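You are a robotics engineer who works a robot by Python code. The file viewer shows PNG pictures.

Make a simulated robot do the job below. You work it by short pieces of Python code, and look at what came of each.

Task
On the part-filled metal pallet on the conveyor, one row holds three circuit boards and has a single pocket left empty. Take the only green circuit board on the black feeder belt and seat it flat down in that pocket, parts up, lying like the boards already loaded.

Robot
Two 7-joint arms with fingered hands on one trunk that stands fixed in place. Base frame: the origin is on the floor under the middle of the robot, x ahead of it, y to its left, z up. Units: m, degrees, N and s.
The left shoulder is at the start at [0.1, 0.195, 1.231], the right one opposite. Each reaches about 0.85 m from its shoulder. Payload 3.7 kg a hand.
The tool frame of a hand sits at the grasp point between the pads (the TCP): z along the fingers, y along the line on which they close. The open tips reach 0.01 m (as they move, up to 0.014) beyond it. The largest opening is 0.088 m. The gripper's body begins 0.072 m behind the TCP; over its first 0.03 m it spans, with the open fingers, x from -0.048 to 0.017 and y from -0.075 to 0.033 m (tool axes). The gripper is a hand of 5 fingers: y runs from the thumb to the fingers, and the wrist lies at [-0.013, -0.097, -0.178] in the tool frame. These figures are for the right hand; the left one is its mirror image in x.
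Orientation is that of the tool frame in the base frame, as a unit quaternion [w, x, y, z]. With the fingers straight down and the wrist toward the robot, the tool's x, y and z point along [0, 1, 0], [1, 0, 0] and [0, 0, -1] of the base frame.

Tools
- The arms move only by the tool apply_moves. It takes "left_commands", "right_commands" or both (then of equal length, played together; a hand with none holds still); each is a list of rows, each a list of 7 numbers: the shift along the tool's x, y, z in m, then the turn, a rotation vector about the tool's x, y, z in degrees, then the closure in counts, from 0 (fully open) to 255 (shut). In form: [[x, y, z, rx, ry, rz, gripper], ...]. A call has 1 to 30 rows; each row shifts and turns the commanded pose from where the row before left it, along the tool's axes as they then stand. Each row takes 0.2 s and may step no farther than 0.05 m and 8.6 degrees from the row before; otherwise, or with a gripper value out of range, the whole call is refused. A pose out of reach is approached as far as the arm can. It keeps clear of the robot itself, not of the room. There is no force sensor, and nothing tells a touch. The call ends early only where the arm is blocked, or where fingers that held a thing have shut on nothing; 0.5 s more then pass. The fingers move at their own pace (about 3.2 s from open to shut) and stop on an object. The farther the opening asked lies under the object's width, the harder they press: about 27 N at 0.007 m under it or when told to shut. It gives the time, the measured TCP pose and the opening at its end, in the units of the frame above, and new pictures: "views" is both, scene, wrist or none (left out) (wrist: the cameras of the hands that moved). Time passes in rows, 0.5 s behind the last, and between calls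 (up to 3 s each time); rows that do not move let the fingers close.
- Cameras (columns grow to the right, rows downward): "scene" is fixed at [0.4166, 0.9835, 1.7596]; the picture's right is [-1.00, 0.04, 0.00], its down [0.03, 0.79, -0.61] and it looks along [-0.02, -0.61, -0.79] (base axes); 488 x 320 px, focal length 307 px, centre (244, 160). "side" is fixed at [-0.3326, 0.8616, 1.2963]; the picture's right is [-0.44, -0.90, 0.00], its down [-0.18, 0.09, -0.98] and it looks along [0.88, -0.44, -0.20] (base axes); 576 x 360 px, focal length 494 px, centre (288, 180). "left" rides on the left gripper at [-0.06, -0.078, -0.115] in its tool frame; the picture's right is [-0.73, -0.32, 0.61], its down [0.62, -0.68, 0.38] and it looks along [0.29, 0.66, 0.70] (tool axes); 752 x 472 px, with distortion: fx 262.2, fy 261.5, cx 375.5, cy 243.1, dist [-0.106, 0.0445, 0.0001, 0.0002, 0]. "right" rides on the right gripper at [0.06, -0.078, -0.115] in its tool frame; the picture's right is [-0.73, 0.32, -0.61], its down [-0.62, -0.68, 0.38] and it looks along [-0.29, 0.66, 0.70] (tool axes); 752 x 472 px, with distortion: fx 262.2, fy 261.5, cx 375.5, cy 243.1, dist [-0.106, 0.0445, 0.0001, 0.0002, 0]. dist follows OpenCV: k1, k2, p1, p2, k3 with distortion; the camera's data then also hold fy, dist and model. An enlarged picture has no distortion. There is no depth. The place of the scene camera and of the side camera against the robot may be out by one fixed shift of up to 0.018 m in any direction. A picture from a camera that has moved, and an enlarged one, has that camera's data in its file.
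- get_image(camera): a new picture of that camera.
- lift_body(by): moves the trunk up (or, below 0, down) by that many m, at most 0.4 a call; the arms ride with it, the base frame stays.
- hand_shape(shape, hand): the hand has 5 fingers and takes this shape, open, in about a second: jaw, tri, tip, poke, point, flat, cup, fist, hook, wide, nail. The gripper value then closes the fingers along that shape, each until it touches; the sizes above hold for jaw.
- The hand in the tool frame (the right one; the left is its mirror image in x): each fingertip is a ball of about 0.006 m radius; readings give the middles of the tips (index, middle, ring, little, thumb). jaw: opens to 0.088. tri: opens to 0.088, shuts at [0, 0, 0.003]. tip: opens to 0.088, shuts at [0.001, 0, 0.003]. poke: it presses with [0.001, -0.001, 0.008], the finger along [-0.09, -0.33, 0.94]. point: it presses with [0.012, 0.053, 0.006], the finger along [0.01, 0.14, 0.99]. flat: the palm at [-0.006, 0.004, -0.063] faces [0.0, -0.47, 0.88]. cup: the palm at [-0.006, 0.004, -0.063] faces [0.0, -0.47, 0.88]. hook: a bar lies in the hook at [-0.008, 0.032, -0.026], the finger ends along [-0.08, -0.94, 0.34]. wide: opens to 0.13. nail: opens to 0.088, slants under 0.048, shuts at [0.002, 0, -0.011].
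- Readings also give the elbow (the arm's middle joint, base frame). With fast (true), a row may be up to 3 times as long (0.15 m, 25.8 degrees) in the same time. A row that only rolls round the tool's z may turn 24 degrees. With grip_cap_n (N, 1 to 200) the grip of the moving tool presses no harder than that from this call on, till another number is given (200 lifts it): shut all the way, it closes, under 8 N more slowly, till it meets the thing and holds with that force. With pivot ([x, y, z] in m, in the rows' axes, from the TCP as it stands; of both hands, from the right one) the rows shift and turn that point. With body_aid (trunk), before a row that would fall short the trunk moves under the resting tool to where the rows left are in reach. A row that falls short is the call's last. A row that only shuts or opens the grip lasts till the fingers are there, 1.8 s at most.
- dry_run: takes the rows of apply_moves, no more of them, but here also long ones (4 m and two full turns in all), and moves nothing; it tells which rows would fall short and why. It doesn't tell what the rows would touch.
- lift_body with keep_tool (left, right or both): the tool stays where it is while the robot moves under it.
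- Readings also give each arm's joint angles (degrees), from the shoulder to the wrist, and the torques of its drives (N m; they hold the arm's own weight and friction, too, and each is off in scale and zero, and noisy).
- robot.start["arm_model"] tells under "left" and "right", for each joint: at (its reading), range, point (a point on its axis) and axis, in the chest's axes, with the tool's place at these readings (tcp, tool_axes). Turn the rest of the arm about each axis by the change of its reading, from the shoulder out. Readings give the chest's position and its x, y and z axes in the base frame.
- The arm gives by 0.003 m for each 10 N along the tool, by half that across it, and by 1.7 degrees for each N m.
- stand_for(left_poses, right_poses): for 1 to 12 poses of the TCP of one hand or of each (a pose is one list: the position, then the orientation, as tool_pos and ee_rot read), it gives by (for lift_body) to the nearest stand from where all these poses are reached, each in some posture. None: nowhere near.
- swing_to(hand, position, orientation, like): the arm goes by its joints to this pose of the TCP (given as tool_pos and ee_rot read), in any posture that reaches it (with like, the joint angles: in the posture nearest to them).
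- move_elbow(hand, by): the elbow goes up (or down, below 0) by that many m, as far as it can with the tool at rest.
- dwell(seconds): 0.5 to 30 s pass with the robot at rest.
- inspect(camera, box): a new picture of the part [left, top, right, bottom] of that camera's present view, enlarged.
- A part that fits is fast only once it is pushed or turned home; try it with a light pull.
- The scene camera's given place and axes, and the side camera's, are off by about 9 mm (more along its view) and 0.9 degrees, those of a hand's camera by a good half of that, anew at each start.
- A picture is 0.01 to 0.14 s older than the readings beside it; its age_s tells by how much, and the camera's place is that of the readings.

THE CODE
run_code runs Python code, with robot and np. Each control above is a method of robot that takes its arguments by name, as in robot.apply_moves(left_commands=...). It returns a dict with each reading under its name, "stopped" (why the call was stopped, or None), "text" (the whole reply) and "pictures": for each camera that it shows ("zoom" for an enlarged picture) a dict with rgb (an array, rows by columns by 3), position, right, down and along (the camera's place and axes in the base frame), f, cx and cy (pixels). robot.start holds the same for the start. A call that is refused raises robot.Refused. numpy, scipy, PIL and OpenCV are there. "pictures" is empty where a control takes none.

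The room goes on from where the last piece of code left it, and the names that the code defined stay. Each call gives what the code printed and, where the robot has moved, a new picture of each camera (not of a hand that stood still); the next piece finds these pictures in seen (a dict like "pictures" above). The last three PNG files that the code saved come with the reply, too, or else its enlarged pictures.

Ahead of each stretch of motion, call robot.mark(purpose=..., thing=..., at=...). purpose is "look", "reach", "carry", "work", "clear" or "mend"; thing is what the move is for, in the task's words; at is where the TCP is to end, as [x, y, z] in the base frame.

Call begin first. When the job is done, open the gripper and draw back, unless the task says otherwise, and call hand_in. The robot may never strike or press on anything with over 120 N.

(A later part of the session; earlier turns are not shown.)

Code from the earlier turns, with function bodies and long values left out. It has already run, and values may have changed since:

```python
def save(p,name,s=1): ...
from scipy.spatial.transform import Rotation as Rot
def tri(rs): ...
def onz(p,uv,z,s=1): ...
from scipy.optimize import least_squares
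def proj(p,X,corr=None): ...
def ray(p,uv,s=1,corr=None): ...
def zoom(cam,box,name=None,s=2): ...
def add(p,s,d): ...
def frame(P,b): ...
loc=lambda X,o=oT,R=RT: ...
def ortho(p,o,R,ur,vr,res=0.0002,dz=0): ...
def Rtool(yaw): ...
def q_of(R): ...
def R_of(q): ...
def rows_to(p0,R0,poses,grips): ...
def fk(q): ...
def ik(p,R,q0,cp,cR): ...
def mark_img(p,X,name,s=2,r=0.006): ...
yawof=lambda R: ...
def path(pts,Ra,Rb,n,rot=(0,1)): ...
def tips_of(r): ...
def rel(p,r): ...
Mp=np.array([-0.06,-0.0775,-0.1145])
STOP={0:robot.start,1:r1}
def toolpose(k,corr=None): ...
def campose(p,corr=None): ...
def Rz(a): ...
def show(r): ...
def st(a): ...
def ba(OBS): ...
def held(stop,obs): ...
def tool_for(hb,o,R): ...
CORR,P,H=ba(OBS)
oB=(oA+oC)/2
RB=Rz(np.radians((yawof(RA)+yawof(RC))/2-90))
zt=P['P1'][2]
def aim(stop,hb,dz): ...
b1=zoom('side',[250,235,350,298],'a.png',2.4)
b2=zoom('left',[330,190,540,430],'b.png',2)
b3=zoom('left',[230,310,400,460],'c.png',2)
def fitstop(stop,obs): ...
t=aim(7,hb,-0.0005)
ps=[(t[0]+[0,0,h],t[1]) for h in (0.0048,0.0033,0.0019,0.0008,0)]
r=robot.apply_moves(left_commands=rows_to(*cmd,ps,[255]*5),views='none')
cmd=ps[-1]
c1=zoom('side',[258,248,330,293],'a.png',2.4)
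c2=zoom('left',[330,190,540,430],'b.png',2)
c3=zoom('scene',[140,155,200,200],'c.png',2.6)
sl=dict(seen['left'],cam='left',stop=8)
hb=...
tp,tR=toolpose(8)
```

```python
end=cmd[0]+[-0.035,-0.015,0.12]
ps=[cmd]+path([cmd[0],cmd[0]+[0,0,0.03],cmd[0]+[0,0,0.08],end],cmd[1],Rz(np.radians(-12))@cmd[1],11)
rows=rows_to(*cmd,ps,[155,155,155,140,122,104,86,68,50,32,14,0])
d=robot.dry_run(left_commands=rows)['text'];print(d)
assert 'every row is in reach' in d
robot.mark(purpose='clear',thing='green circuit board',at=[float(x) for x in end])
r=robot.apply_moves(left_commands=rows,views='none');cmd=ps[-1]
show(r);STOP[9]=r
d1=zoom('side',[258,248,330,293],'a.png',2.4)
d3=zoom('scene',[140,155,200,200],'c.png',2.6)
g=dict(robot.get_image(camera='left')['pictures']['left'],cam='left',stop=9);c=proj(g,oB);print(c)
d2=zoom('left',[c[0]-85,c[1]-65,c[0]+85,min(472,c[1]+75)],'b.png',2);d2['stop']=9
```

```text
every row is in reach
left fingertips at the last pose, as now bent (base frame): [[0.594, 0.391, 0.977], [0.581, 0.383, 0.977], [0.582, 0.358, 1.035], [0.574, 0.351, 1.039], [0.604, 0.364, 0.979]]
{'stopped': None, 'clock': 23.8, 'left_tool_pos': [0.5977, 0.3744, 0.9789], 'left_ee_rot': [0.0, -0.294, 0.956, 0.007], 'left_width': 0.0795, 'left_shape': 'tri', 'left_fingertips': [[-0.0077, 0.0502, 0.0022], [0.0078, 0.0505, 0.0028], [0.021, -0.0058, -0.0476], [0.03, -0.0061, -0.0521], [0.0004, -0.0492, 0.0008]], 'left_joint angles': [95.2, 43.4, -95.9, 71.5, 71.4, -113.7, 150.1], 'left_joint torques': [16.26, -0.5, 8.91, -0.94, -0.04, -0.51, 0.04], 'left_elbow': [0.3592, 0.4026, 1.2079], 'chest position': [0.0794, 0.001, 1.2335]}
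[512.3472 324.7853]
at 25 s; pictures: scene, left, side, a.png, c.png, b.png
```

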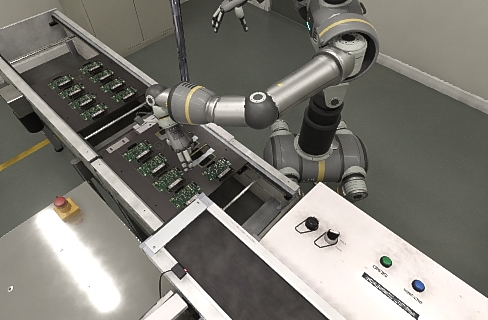

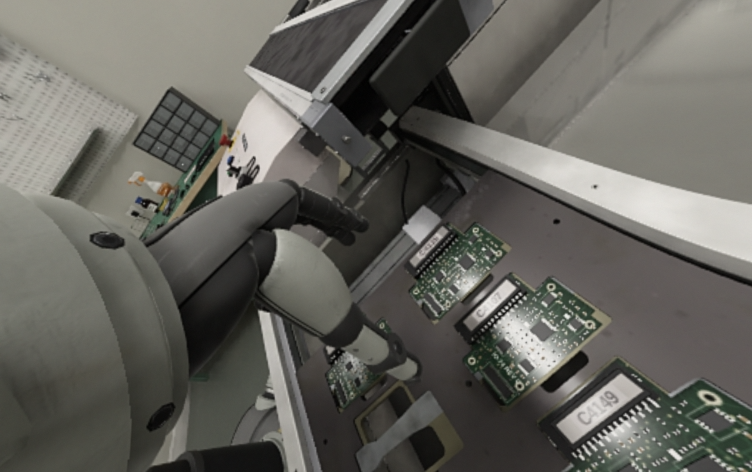

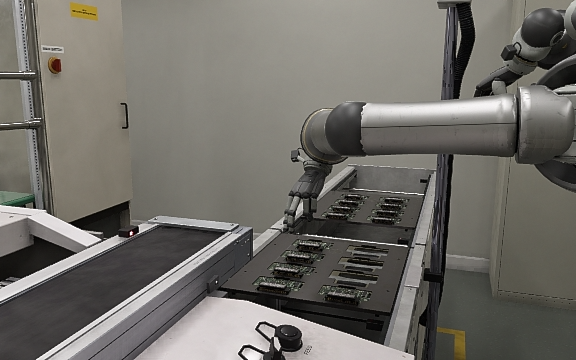

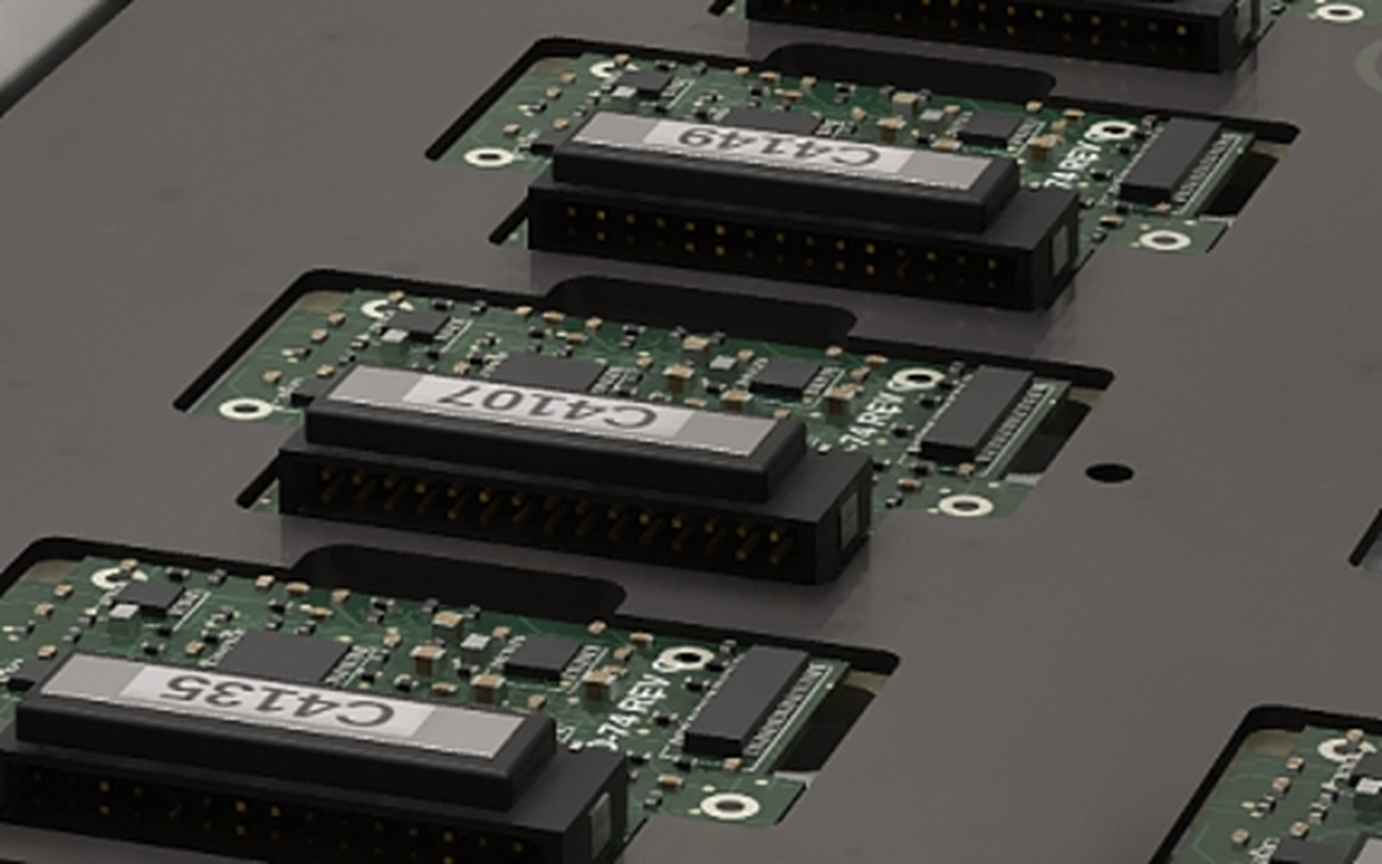

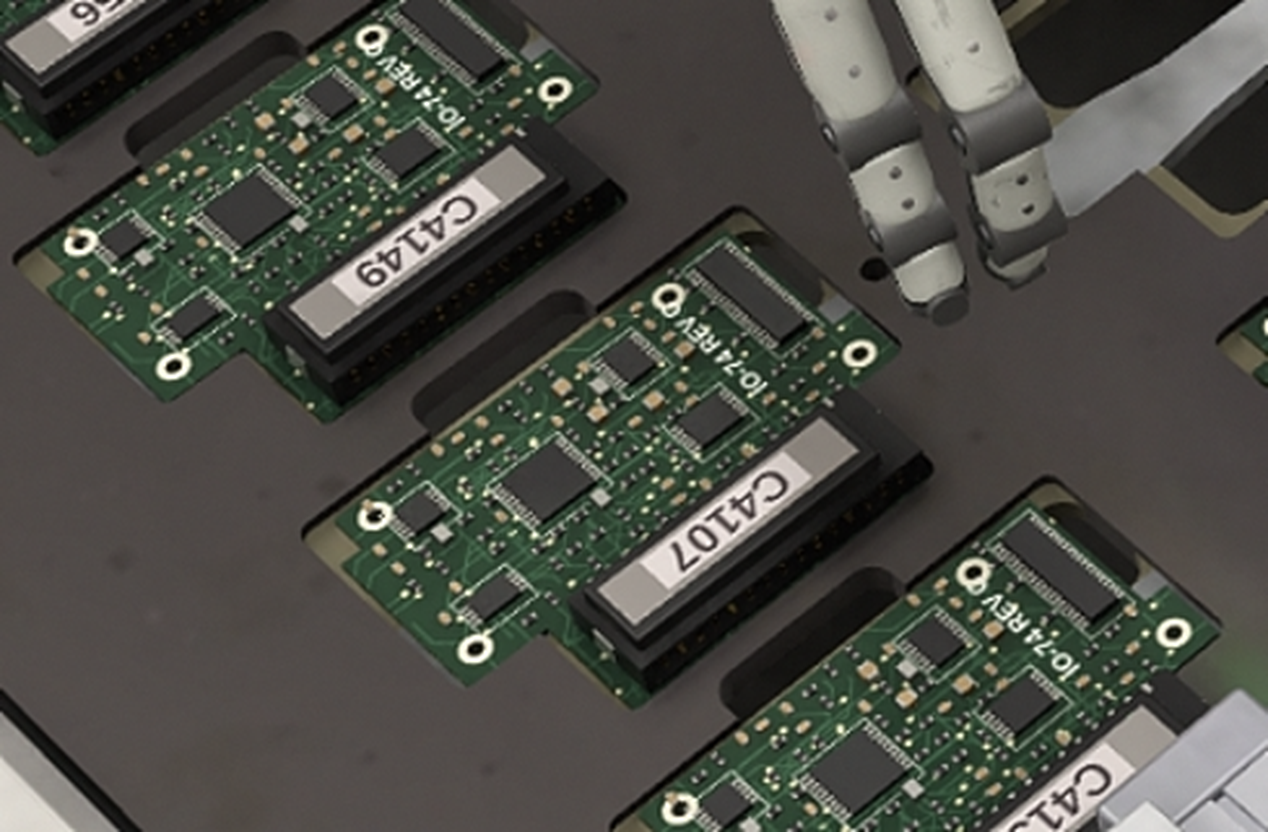

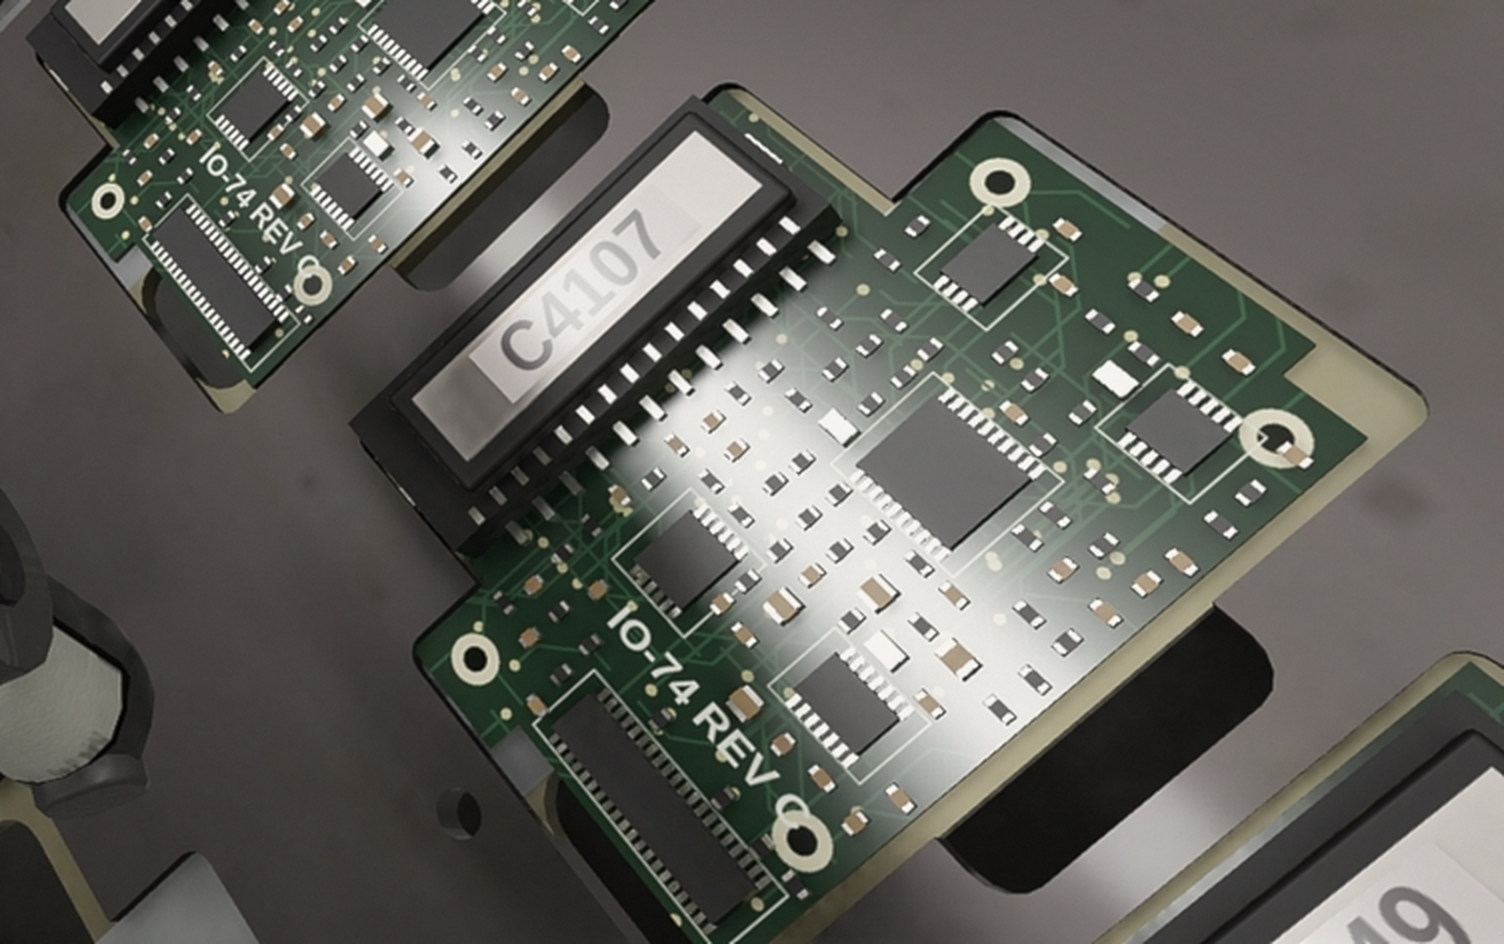

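```python
for n_,a,b in [('B1',(387,309),(374,516)),('B2',(245,408),(475,649)),('B3',(917,378),(668,297)),('B4',(966,505),(860,353)),('C2',(489,157),(173,366)),('C4',(1164,240),(555,90)),('A3',(687,657),(973,572)),('A4',(729,806),(1173,633))]:
    X,e=tri([ray(d1,a,2.4),ray(d3,b,2.6)]);print(n_,loc(X,oB,RB),round(e[0]*1000,2))
```

```text
B1 [ 40.3 -36.4  -0.1] 0.05
B2 [45.4  0.9  0.2] 0.06
B3 [-29.7 -35.9   0.1] 0.01
B4 [-46.9   1.1   0.1] 0.04
C2 [ 45.9 -91.7   0. ] 0.02
C4 [-46.1 -91.7   0. ] 0.01
A3 [-29.2  54.7   0.2] 0.04
A4 [-46.1  91.7   0. ] 0.06
at 25 s; pictures: none, as the robot has not moved
```

Request:
hand_in()

```text
Handed in.
```

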